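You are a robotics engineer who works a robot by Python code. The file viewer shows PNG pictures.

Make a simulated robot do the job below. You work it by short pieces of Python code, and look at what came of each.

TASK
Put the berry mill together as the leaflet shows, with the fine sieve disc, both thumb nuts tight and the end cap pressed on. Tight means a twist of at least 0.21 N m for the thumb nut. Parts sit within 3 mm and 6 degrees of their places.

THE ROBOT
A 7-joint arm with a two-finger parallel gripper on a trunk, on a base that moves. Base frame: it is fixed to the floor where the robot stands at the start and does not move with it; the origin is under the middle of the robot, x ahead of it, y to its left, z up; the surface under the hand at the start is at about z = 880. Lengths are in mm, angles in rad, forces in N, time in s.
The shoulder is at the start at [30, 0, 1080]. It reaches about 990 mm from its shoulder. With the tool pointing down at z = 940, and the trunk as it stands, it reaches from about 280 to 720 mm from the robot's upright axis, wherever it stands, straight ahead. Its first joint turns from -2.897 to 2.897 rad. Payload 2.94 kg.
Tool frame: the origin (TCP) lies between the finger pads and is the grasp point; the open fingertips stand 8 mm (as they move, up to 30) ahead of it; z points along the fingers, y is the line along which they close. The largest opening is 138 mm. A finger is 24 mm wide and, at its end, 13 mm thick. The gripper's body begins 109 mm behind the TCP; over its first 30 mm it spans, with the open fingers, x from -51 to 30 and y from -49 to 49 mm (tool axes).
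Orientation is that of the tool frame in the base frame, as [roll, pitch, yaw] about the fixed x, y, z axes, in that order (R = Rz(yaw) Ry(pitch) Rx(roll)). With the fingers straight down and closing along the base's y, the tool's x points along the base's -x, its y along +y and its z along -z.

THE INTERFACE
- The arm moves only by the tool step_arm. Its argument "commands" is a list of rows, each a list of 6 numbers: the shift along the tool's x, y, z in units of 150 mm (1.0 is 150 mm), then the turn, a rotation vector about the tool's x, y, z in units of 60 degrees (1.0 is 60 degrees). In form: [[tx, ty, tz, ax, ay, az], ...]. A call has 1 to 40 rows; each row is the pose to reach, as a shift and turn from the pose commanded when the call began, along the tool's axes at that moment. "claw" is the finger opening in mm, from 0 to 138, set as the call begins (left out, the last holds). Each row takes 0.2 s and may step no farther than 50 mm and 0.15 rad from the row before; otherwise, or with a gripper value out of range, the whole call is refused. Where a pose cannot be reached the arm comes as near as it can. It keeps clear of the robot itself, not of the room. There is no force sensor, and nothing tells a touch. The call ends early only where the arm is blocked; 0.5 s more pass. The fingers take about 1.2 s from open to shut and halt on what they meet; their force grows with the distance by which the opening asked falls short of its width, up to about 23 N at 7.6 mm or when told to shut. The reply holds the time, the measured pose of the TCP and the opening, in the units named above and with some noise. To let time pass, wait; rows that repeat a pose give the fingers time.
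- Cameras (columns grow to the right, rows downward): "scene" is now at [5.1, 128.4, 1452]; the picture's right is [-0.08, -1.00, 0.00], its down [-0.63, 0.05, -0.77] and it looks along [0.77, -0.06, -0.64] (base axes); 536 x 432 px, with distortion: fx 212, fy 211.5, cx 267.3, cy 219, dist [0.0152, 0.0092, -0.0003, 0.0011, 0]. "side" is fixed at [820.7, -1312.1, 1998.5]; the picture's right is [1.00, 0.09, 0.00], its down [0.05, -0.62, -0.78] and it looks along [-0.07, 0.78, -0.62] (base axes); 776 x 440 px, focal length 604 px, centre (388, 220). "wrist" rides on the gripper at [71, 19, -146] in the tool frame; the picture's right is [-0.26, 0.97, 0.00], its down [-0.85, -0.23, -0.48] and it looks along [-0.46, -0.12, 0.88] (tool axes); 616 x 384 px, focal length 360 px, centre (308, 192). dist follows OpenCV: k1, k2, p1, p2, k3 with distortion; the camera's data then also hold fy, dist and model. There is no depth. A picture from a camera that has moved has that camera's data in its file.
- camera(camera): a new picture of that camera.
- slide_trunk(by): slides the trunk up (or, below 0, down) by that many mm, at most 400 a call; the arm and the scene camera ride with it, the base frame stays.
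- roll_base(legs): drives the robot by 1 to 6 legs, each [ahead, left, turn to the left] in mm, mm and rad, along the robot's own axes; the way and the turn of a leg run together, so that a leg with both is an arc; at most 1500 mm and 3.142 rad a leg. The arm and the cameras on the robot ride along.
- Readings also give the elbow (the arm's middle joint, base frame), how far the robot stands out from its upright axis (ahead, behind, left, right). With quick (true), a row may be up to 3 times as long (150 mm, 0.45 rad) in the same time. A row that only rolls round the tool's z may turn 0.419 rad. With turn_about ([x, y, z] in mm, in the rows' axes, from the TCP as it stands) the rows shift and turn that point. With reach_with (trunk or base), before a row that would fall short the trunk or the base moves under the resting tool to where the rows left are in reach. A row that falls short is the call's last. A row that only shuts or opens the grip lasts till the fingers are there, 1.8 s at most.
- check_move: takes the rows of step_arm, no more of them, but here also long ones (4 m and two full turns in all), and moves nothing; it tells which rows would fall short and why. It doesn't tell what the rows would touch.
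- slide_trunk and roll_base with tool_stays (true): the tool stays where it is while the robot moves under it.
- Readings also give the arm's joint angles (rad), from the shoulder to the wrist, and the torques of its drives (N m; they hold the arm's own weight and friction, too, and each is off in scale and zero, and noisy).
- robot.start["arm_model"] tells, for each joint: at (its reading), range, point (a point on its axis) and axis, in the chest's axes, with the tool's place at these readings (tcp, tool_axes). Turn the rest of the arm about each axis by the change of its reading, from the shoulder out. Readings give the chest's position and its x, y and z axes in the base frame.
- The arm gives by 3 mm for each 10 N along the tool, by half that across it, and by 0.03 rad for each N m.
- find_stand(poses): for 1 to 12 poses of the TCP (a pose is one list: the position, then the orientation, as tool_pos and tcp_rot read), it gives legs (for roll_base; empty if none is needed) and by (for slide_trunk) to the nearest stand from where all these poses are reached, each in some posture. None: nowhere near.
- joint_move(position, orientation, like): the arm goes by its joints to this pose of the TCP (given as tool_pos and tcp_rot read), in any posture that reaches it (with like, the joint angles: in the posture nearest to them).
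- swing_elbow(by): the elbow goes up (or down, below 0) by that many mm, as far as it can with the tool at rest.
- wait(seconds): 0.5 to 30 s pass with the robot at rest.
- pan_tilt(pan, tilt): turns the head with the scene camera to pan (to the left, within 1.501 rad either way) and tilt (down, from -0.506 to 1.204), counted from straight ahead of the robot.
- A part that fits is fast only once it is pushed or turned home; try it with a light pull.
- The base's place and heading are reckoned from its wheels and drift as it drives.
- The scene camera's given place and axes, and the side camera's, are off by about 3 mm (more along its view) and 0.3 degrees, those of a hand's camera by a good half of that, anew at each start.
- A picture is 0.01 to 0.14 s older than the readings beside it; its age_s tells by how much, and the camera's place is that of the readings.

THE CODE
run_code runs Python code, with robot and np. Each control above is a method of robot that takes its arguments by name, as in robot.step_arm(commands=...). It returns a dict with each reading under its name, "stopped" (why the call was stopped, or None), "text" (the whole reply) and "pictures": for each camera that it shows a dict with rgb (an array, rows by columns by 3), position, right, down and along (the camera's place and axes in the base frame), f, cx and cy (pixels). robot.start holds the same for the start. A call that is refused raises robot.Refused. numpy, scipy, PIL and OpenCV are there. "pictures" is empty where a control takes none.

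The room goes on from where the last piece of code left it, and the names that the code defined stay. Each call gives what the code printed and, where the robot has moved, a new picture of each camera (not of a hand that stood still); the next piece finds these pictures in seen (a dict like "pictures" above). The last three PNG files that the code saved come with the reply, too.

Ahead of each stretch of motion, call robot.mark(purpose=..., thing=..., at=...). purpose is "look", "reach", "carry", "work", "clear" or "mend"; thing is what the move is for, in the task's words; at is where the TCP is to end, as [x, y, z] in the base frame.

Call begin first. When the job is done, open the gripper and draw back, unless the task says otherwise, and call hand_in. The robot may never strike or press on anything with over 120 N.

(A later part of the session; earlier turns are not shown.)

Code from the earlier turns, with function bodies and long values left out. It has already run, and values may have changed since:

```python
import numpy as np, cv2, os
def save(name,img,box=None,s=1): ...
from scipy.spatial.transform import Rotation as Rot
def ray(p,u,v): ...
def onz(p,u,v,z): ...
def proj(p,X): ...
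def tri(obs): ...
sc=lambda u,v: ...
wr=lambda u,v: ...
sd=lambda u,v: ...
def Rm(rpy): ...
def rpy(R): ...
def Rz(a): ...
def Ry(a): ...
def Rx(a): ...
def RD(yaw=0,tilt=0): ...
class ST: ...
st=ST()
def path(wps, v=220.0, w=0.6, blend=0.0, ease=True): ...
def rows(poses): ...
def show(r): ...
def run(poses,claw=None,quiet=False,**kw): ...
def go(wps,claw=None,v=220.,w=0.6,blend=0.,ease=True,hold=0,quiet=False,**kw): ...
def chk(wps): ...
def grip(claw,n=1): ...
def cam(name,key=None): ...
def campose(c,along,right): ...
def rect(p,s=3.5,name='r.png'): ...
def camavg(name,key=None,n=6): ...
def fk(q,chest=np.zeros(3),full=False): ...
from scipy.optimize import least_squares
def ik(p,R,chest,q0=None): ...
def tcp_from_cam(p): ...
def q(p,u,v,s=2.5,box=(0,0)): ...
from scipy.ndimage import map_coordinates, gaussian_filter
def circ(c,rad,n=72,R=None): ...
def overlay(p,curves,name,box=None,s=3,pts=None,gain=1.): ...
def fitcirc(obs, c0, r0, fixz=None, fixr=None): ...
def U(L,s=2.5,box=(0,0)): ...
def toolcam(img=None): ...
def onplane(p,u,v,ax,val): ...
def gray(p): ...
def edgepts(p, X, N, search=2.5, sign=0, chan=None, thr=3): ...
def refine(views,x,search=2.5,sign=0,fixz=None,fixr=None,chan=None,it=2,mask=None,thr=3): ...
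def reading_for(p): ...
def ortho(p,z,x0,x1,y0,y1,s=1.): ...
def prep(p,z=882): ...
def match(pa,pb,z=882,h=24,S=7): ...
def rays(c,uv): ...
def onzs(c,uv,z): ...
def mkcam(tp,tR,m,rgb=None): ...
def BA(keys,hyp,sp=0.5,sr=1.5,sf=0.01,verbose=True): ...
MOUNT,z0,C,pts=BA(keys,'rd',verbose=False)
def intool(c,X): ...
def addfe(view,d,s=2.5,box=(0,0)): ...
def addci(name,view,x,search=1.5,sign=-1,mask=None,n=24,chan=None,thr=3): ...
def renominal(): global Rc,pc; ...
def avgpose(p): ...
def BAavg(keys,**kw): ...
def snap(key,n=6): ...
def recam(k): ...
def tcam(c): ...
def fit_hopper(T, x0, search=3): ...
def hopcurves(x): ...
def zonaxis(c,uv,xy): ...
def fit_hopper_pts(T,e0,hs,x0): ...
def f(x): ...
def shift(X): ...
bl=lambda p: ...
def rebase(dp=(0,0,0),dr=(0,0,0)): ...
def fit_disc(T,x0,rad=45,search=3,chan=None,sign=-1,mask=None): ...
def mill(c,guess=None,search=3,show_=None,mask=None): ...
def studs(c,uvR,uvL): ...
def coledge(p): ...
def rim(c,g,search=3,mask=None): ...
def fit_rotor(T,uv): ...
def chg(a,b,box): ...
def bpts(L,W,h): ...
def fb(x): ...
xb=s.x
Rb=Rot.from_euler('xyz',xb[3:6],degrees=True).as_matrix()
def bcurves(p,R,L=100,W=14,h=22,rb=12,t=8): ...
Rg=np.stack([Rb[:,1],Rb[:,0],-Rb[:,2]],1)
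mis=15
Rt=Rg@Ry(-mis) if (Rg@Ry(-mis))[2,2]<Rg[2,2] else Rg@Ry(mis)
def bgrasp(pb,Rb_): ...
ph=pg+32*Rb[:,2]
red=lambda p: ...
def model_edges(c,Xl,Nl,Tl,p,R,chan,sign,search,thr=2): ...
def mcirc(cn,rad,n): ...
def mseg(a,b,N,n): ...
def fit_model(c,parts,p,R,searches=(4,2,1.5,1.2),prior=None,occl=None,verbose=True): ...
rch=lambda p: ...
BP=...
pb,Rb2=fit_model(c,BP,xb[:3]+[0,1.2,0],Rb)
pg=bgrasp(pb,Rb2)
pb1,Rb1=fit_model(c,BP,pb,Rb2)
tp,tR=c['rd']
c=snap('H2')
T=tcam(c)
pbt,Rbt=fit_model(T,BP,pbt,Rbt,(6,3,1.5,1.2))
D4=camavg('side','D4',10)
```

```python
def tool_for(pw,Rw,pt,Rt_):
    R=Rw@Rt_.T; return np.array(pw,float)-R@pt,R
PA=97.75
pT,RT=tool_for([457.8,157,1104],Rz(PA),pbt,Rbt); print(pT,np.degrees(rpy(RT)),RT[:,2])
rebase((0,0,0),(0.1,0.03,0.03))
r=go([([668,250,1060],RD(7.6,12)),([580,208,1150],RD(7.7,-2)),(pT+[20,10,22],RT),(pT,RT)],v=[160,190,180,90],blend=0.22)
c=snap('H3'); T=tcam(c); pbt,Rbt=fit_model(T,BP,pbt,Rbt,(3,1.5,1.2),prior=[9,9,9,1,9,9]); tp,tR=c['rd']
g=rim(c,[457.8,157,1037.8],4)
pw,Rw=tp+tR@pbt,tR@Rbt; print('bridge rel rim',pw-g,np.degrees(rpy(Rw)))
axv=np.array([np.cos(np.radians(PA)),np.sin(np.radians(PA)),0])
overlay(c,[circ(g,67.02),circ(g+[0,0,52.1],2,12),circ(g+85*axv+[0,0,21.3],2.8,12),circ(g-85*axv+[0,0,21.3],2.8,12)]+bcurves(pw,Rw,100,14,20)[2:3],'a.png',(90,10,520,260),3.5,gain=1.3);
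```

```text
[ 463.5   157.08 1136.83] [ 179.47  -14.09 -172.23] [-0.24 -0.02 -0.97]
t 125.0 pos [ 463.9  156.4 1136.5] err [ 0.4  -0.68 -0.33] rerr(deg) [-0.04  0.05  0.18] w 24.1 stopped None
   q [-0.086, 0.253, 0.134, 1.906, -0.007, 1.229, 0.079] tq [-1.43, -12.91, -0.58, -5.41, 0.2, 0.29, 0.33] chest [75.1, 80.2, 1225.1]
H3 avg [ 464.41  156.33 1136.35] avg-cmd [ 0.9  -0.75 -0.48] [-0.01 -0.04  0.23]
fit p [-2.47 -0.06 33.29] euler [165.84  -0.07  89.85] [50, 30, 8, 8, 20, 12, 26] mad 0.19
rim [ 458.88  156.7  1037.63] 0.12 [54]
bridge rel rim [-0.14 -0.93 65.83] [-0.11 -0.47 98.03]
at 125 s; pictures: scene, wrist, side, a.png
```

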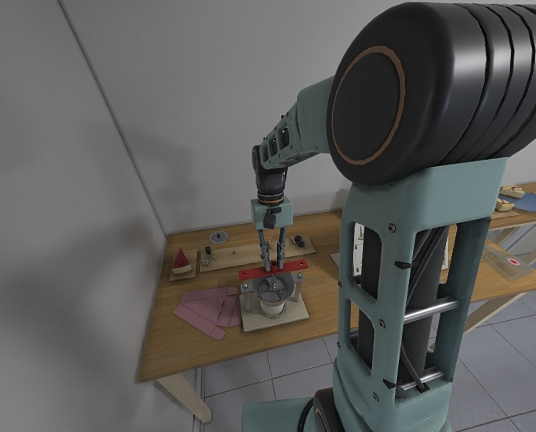

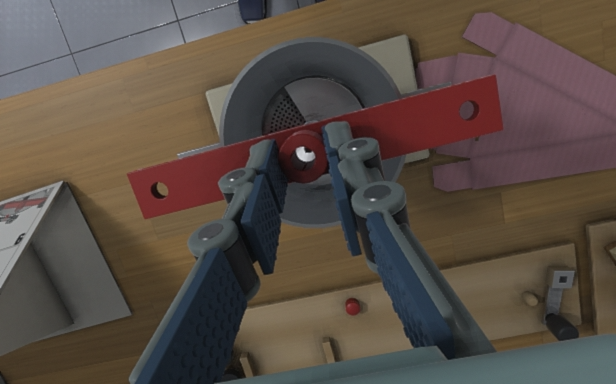

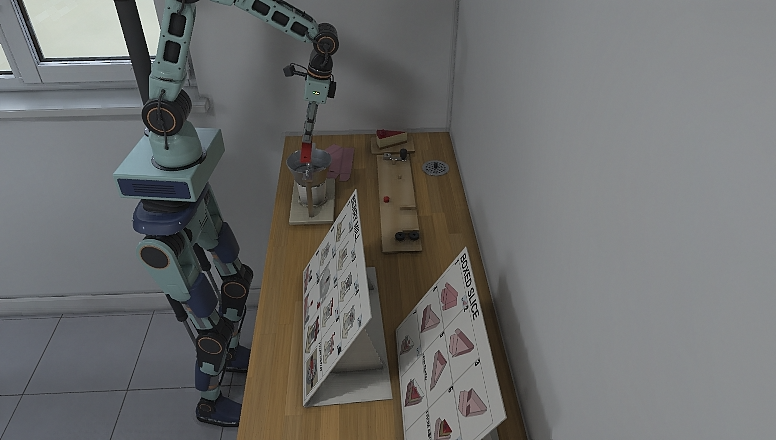

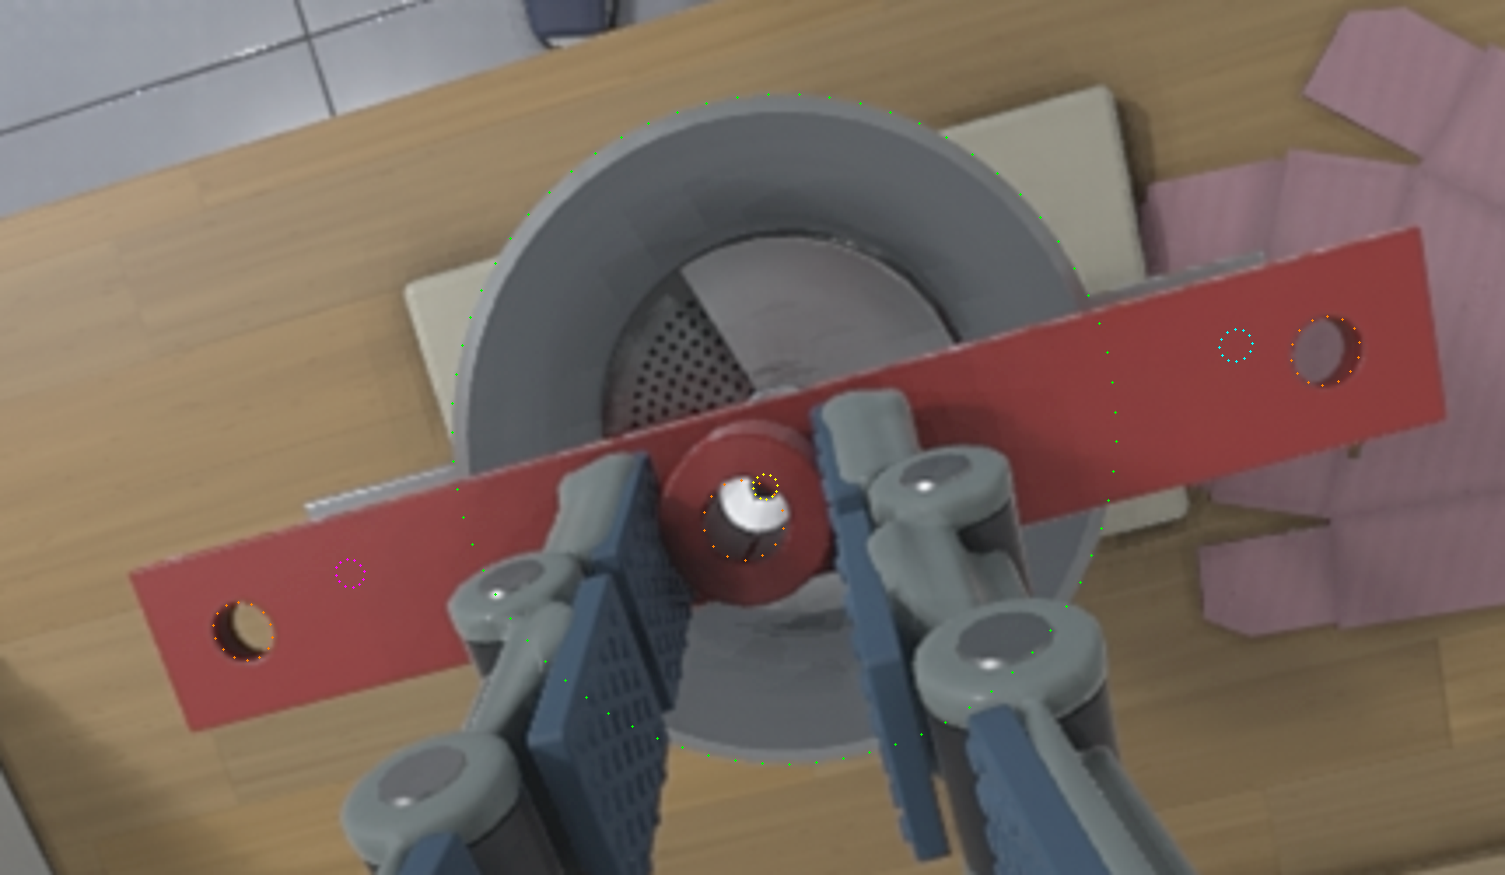

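```python
def nudge(c,pt,Rt_,dp,Rw_target=None,gain=1.):
    # shift the held part by dp and turn it toward Rw_target, about its own origin
    tp,tR=c['rd']; R=st.R
    if Rw_target is not None: R=Rot.from_rotvec(gain*Rot.from_matrix(Rw_target@(tR@Rt_).T).as_rotvec()).as_matrix()@st.R
    return st.p+st.R@pt+np.array(dp)-R@pt,R
p1,R1=nudge(c,pbt,Rbt,[0,0.6,-4],Rz(PA),0.7)
r=go([(p1,R1),(p1+[0,0,-29],R1)],v=25)
def bcheck(key,mask=None):
    global pbt,Rbt,g,c,pw,Rw
    c=snap(key); T=tcam(c); pbt,Rbt=fit_model(T,BP,pbt,Rbt,(4,1.5,1.2),prior=[9,9,9,1,9,9]); tp,tR=c['rd']
    g=rim(c,g,4); pw,Rw=tp+tR@pbt,tR@Rbt; print('bridge rel rim',pw-g,np.degrees(rpy(Rw)))
    cv=[circ(g,67.02),circ(g+[0,0,52.1],2,12),circ(g+85*axv+[0,0,21.3],2.8,12),circ(g-85*axv+[0,0,21.3],2.8,12)]+bcurves(pw,Rw,100,14,20)[2:3]
    overlay(c,cv,'a.png',(90,10,520,260),3.5,gain=1.3)
    save('b.png',np.hstack([overlay(c,cv,None,b_,10,gain=1.3) for b_ in [(135,165,185,215),(280,132,330,182),(445,85,495,135)]]))
bcheck('H4')
```

```text
t 127.0 pos [ 462.9  159.  1104.7] err [-0.62  1.14  0.88] rerr(deg) [-0.33 -0.   -0.1 ] w 24.1 stopped None
   q [-0.096, 0.302, 0.133, 1.943, -0.019, 1.147, 0.105] tq [-1.03, -11.7, -0.89, -3.76, 0.08, -0.09, 0.33] chest [74.7, 80.2, 1225.2]
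H4 avg [ 462.97  158.17 1104.92] avg-cmd [-0.55  0.31  1.1 ] [-0.32 -0.06 -0.07]
fit p [-2.44  0.06 33.15] euler [166.23  -0.1   89.88] [50, 30, 8, 8, 20, 16, 29] mad 0.2
rim [ 458.19  156.36 1037.54] 0.17 [55]
bridge rel rim [-0.91  1.05 34.64] [ 0.38  0.21 97.52]
at 127 s; pictures: scene, wrist, side, a.png, b.png
```

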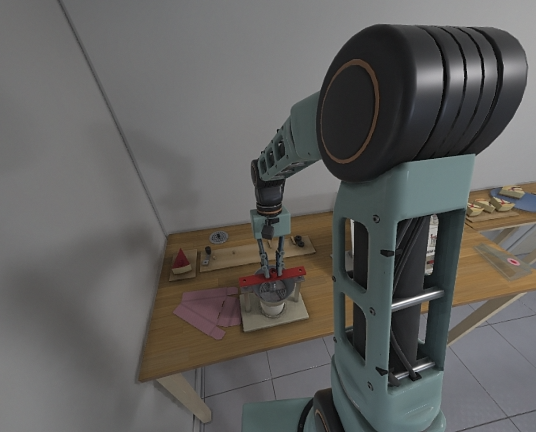

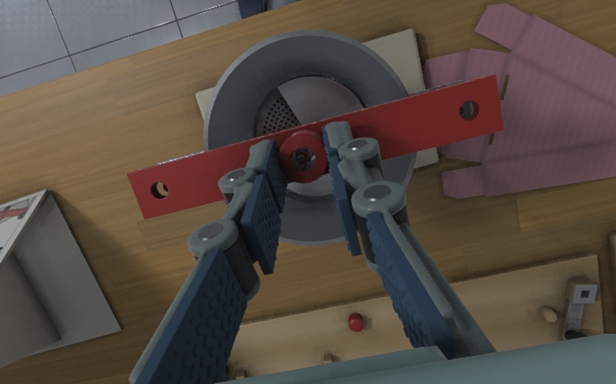

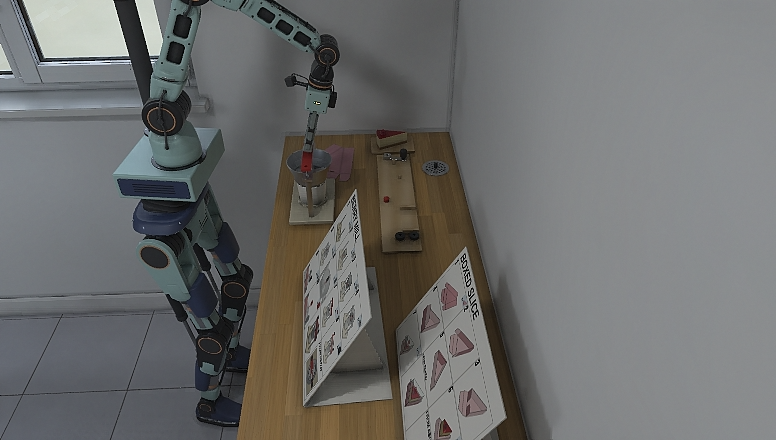

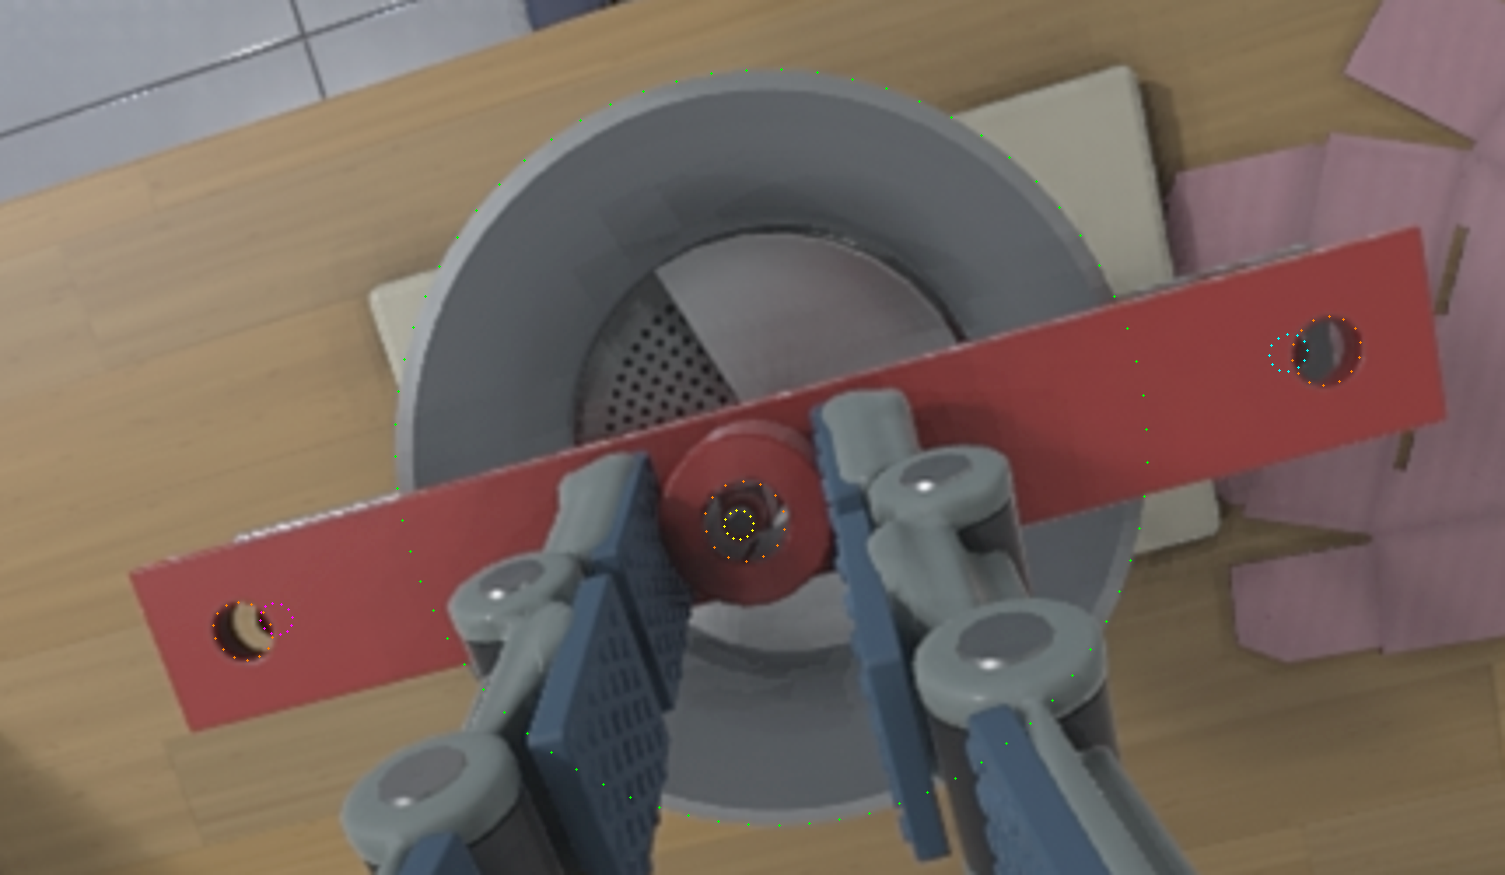

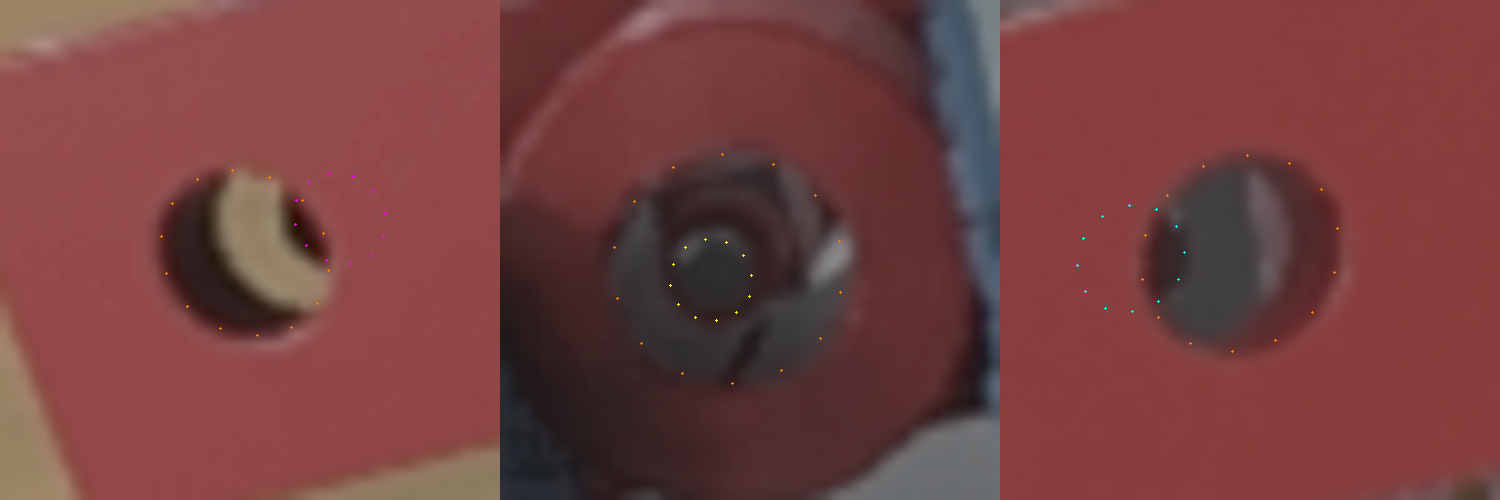

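```python
p1,R1=nudge(c,pbt,Rbt,[0.6,-0.8,2.2],Rz(PA),0.5)
r=go([(p1,R1)],v=10)
bcheck('H5')
```

```text
t 128.0 pos [ 465.   157.3 1105.5] err [ 0.98  0.31 -0.54] rerr(deg) [-0.44  0.06 -0.21] w 24.1 stopped None
   q [-0.094, 0.3, 0.133, 1.941, -0.019, 1.148, 0.099] tq [-0.83, -13.42, -0.73, -4.82, 0.16, 0.35, 0.31] chest [75.1, 80.3, 1225.1]
H5 avg [ 464.77  156.79 1106.42] avg-cmd [ 0.75 -0.2   0.38] [-0.42  0.05 -0.25]
fit p [-2.42  0.02 33.13] euler [166.11  -0.05  89.86] [50, 30, 8, 8, 20, 12, 30] mad 0.19
rim [ 458.83  156.51 1038.22] 0.16 [58]
bridge rel rim [ 0.28 -0.49 35.47] [ 0.19  0.13 97.46]
at 128 s; pictures: scene, wrist, side, a.png, b.png
```

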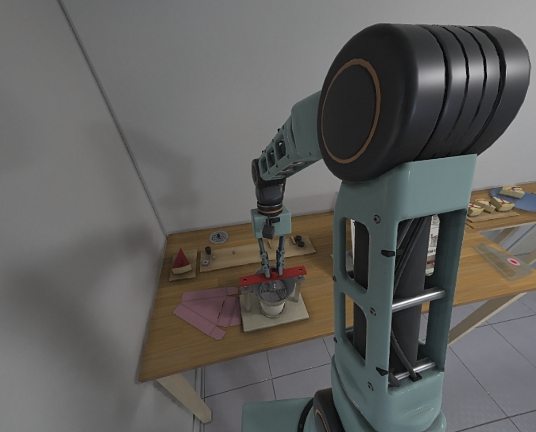

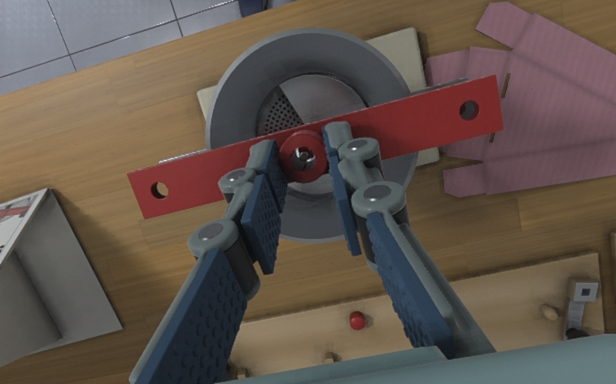

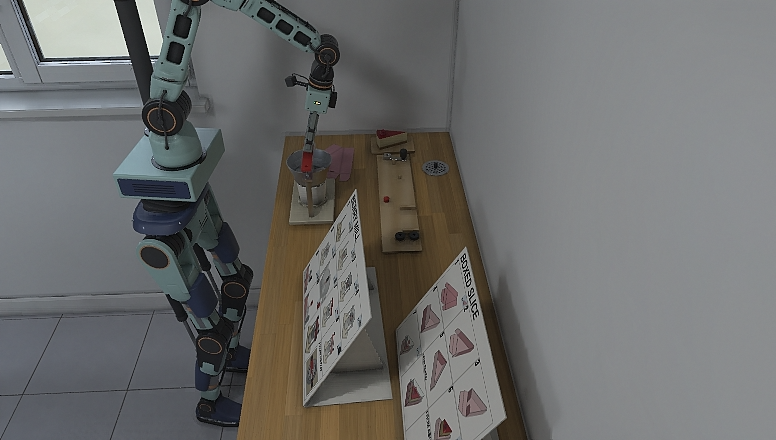

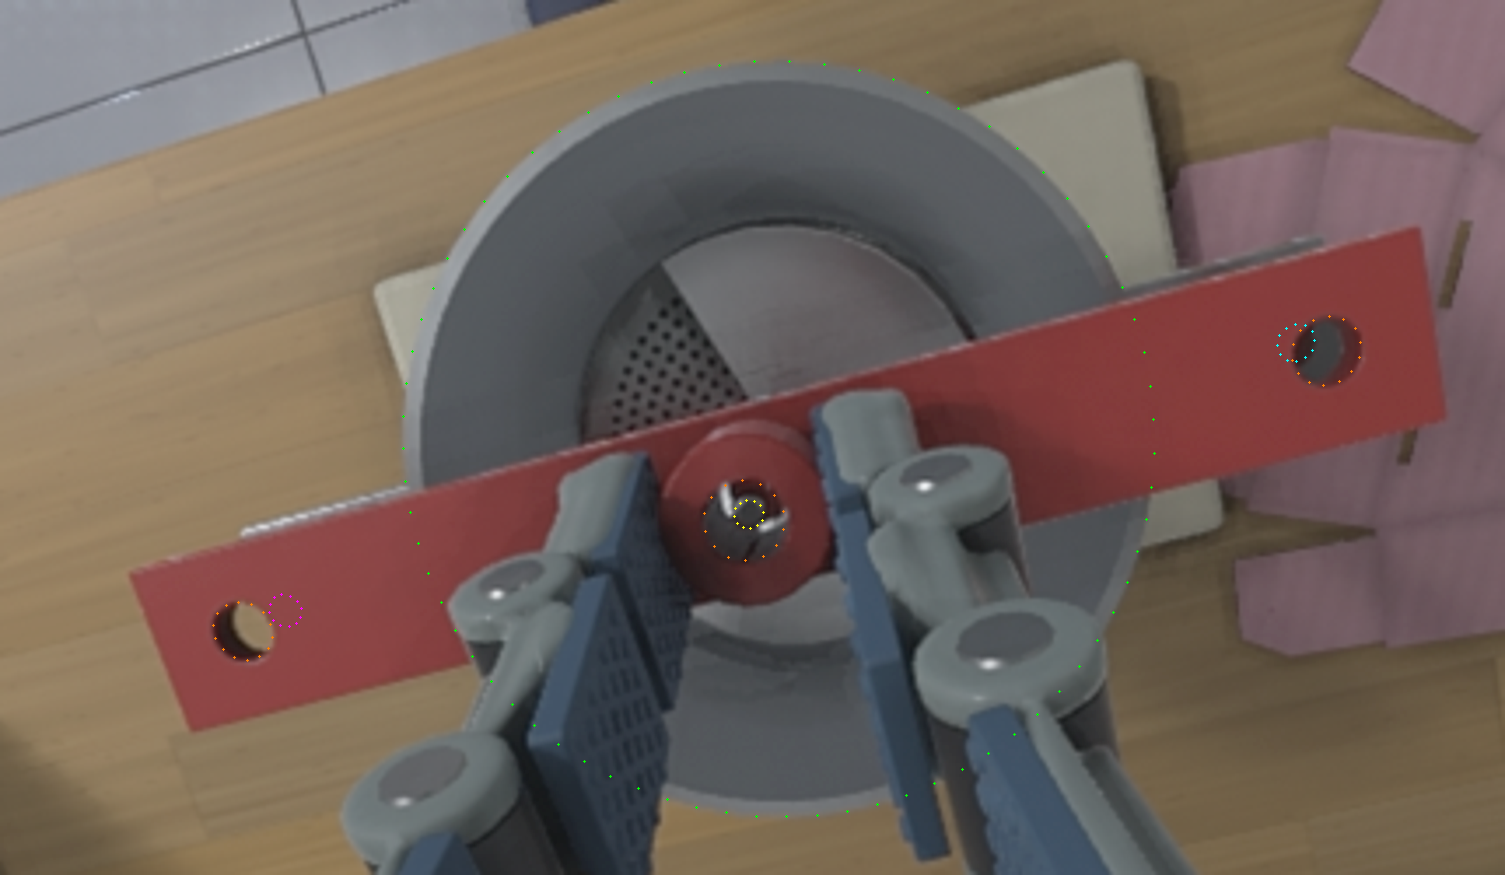

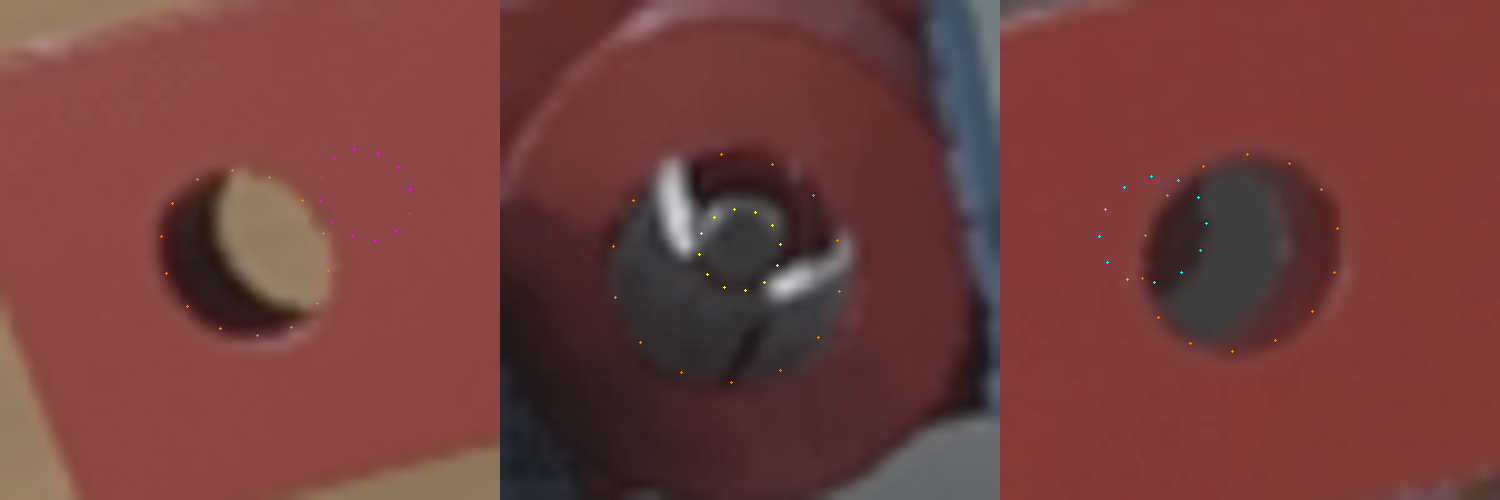

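```python
r=go([(st.p+[-0.1,0.1,-12],None)],v=15)
bcheck('H6')
```

```text
t 129.5 pos [ 463.6  156.1 1093.3] err [-0.32 -0.99 -0.74] rerr(deg) [-0.46  0.17 -0.21] w 24.1 stopped None
   q [-0.096, 0.318, 0.131, 1.957, -0.023, 1.117, 0.103] tq [-0.68, -13.21, -0.83, -4.69, 0.12, 0.27, 0.29] chest [75.2, 80.3, 1225.1]
H6 avg [ 463.47  156.5  1093.66] avg-cmd [-0.46 -0.59 -0.38] [-0.39  0.11 -0.25]
fit p [-2.43 -0.07 33.11] euler [166.03   0.04  89.81] [50, 31, 8, 8, 20, 19, 24] mad 0.19
rim [ 458.15  156.09 1037.7 ] 0.11 [57]
bridge rel rim [-0.36 -0.42 23.26] [ 0.17 -0.01 97.48]
at 130 s; pictures: scene, wrist, side, a.png, b.png
```

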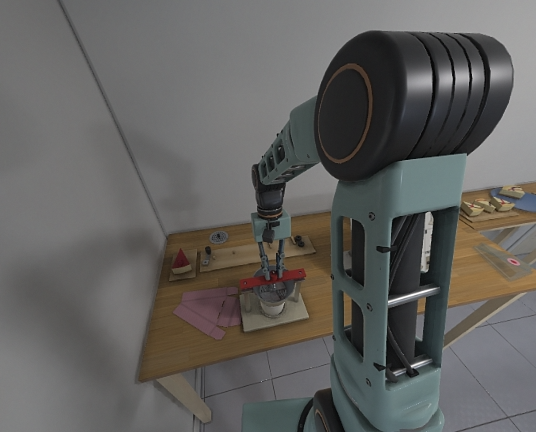

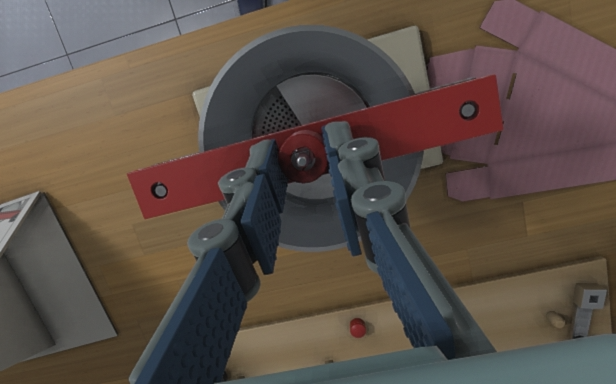

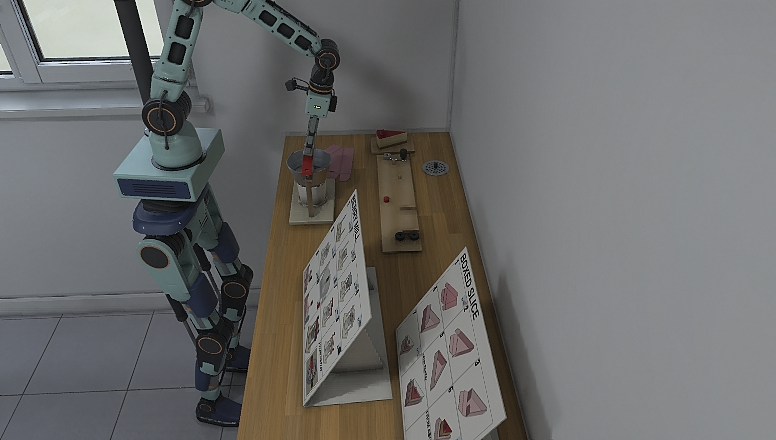

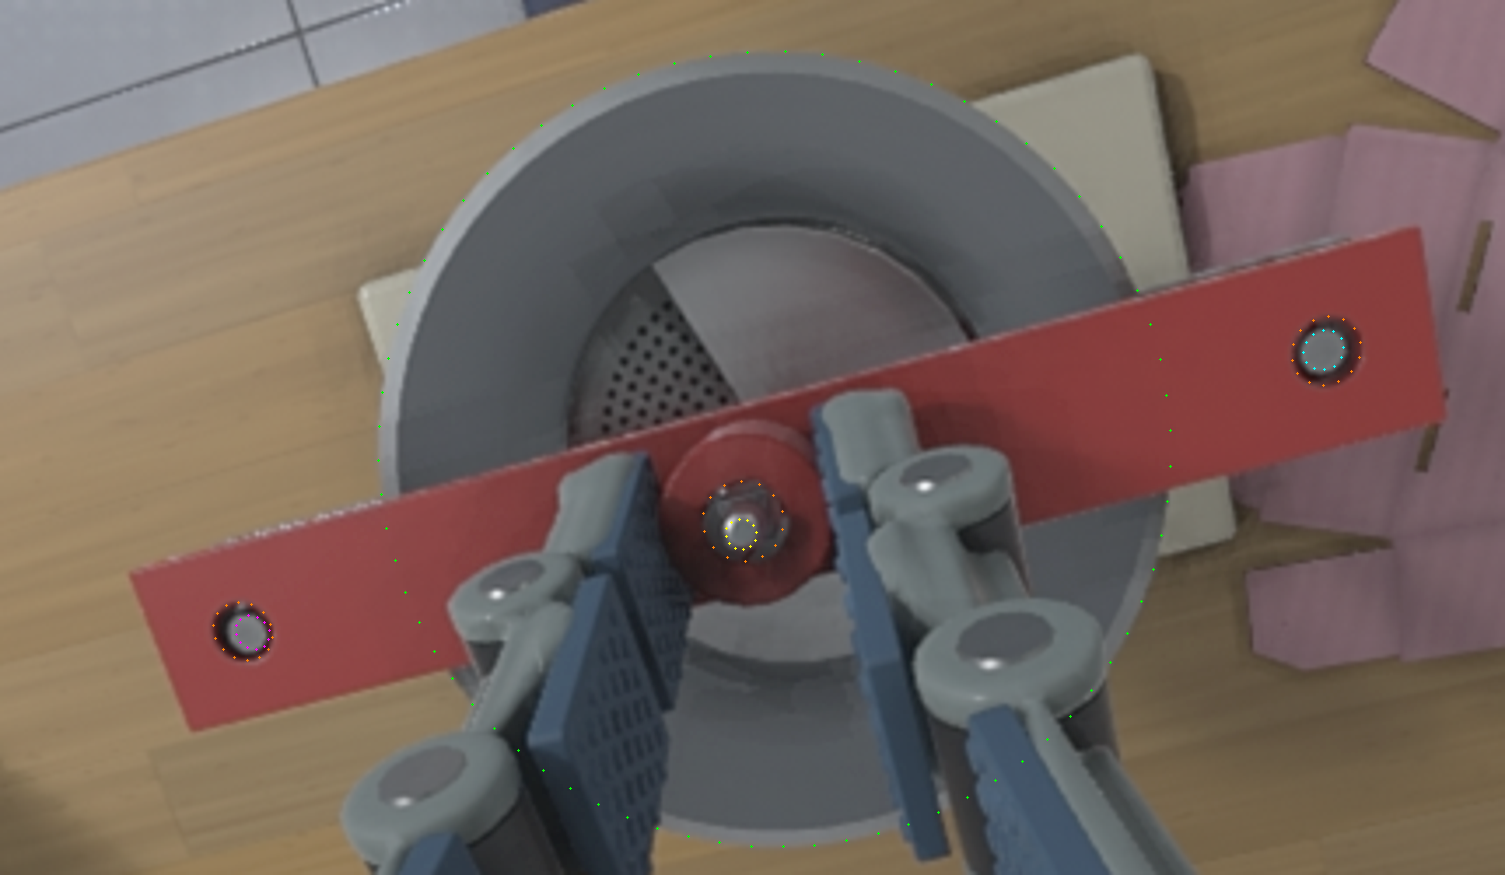

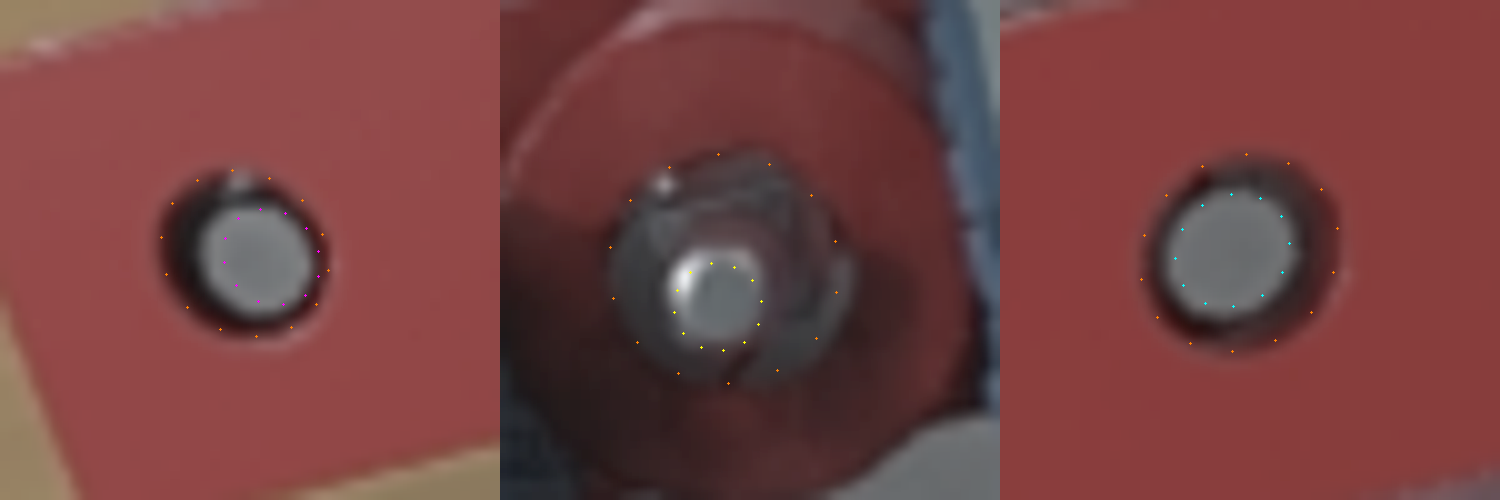

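```python
r=go([(st.p+[0.1,0.1,-15.8],None)],v=20)
bcheck('H7')
```

```text
t 131.0 pos [ 464.2  157.4 1078.6] err [0.18 0.21 0.36] rerr(deg) [-0.51  0.17 -0.14] w 24.1 stopped None
   q [-0.098, 0.344, 0.129, 1.97, -0.026, 1.077, 0.105] tq [0.12, -13.43, -0.89, -4.42, 0.2, 0.26, 0.26] chest [75.1, 80.3, 1225.1]
H7 avg [ 464.53  156.93 1079.05] avg-cmd [ 0.5  -0.26  0.81] [-0.43  0.13 -0.17]
fit p [-2.51 -0.08 33.38] euler [165.57  -0.01  89.86] [50, 30, 8, 8, 12, 11, 17] mad 0.18
rim [ 459.08  156.63 1038.  ] 0.09 [60]
bridge rel rim [-0.23 -0.59  8.07] [-0.27  0.1  97.53]
at 131 s; pictures: scene, wrist, side, a.png, b.png
```

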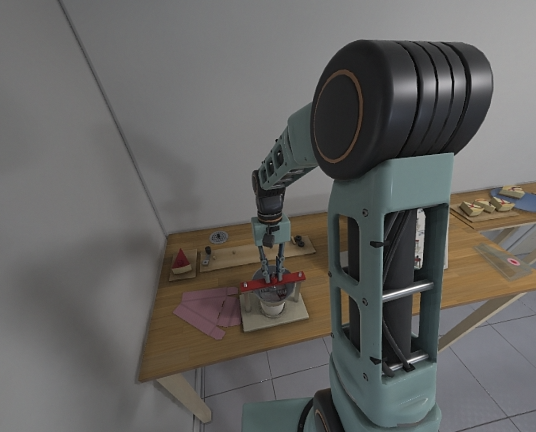

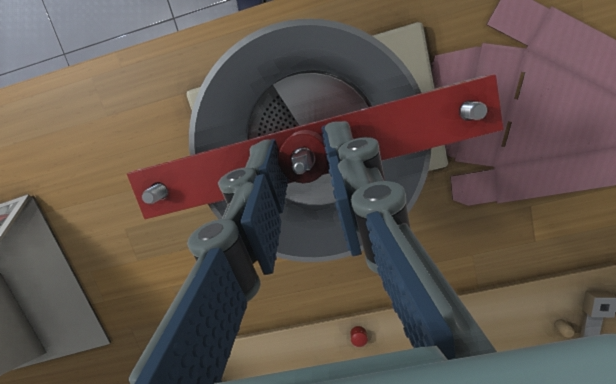

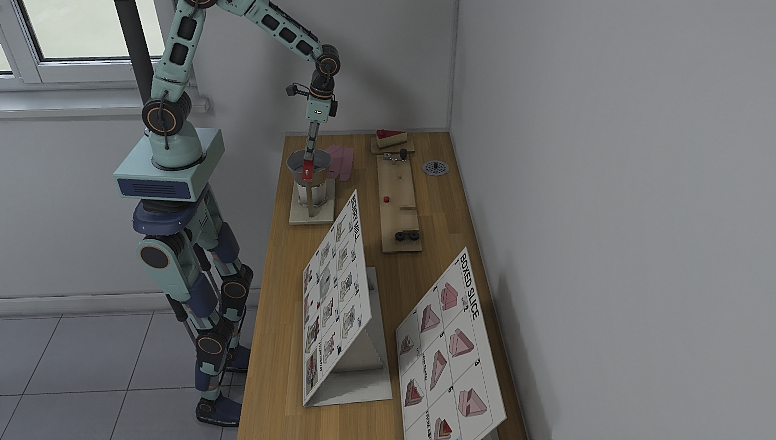

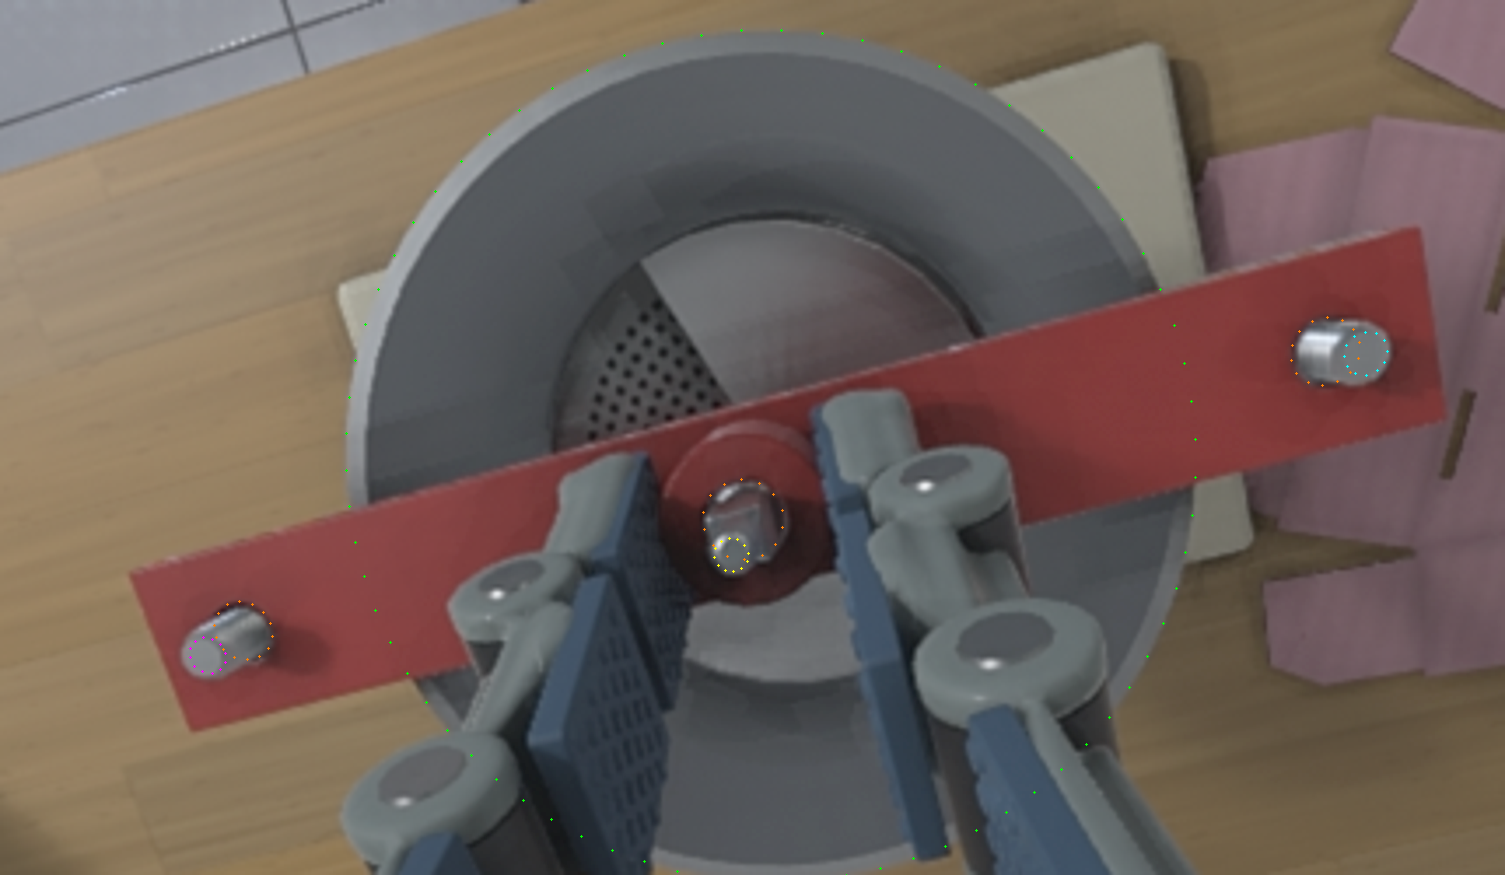

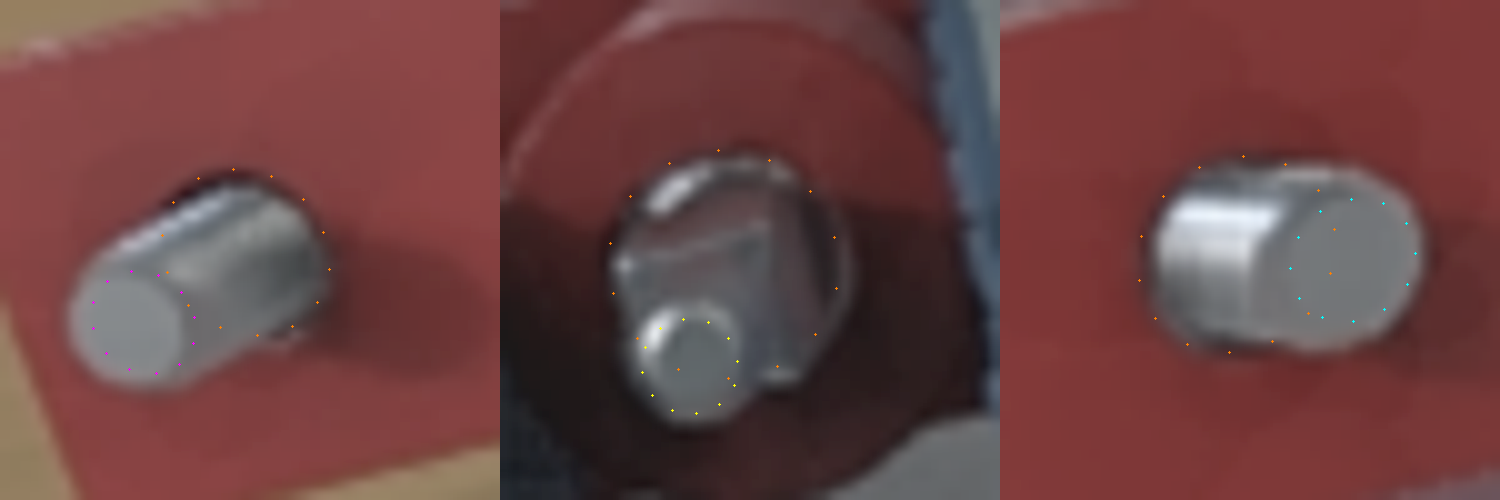

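```python
robot.mark(purpose='clear',thing='bridge',at=[480,150,1140])
r=grip(46)
r=go([([468,157,1110],None),([482,145,1142],RD(12,-6))],v=130,blend=0.15)
c=snap('H8'); g=rim(c,g,4)
pB,RB=fit_model(c,BP[:4]+BP[6:],g+[-0.2,-0.5,8],Rz(97.6),(4,2,1.5,1.2),prior=[9,9,9,0.3,9,9]); print(pB-g)
overlay(c,[circ(g,67.02),circ(g+85*axv+[0,0,22],2.8,12),circ(g-85*axv+[0,0,22],2.8,12)]+bcurves(pB,RB,100,14,20)[:1],'a.png',(120,0,520,220),3.8,gain=1.3)
overlay(C['G1'],[],'b.png',(170,0,370,130),7.5,gain=1.8);
```

```text
t 131.5 pos [ 464.1  157.2 1078.6] err [0.08 0.01 0.36] rerr(deg) [-0.4   0.18 -0.17] w 46.0 stopped None
   q [-0.096, 0.344, 0.129, 1.97, -0.026, 1.077, 0.103] tq [-0.86, -13.19, -0.73, -4.69, 0.11, 0.29, 0.3] chest [75.1, 80.3, 1225.1]
t 133.0 pos [ 481.5  145.9 1141.2] err [-0.5  0.9 -0.8] rerr(deg) [-0.02 -0.05  0.07] w 46.3 stopped None
   q [-0.065, 0.18, 0.133, 1.963, -0.031, 1.103, -0.005] tq [-1.09, -11.33, -1.03, -5.62, -0.03, 0.18, 0.33] chest [75.2, 80.3, 1225.1]
H8 avg [ 481.56  145.51 1142.6 ] avg-cmd [-0.44  0.51  0.6 ] [-0.02 -0.12  0.11]
rim [ 458.72  156.63 1037.43] 0.17 [46]
fit p [ 458.35  155.96 1045.16] euler [ 0.02 -0.09 97.49] [50, 48, 8, 8, 23] mad 0.14
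[-0.37 -0.67  7.72]
at 133 s; pictures: scene, wrist, side, a.png, b.png
```

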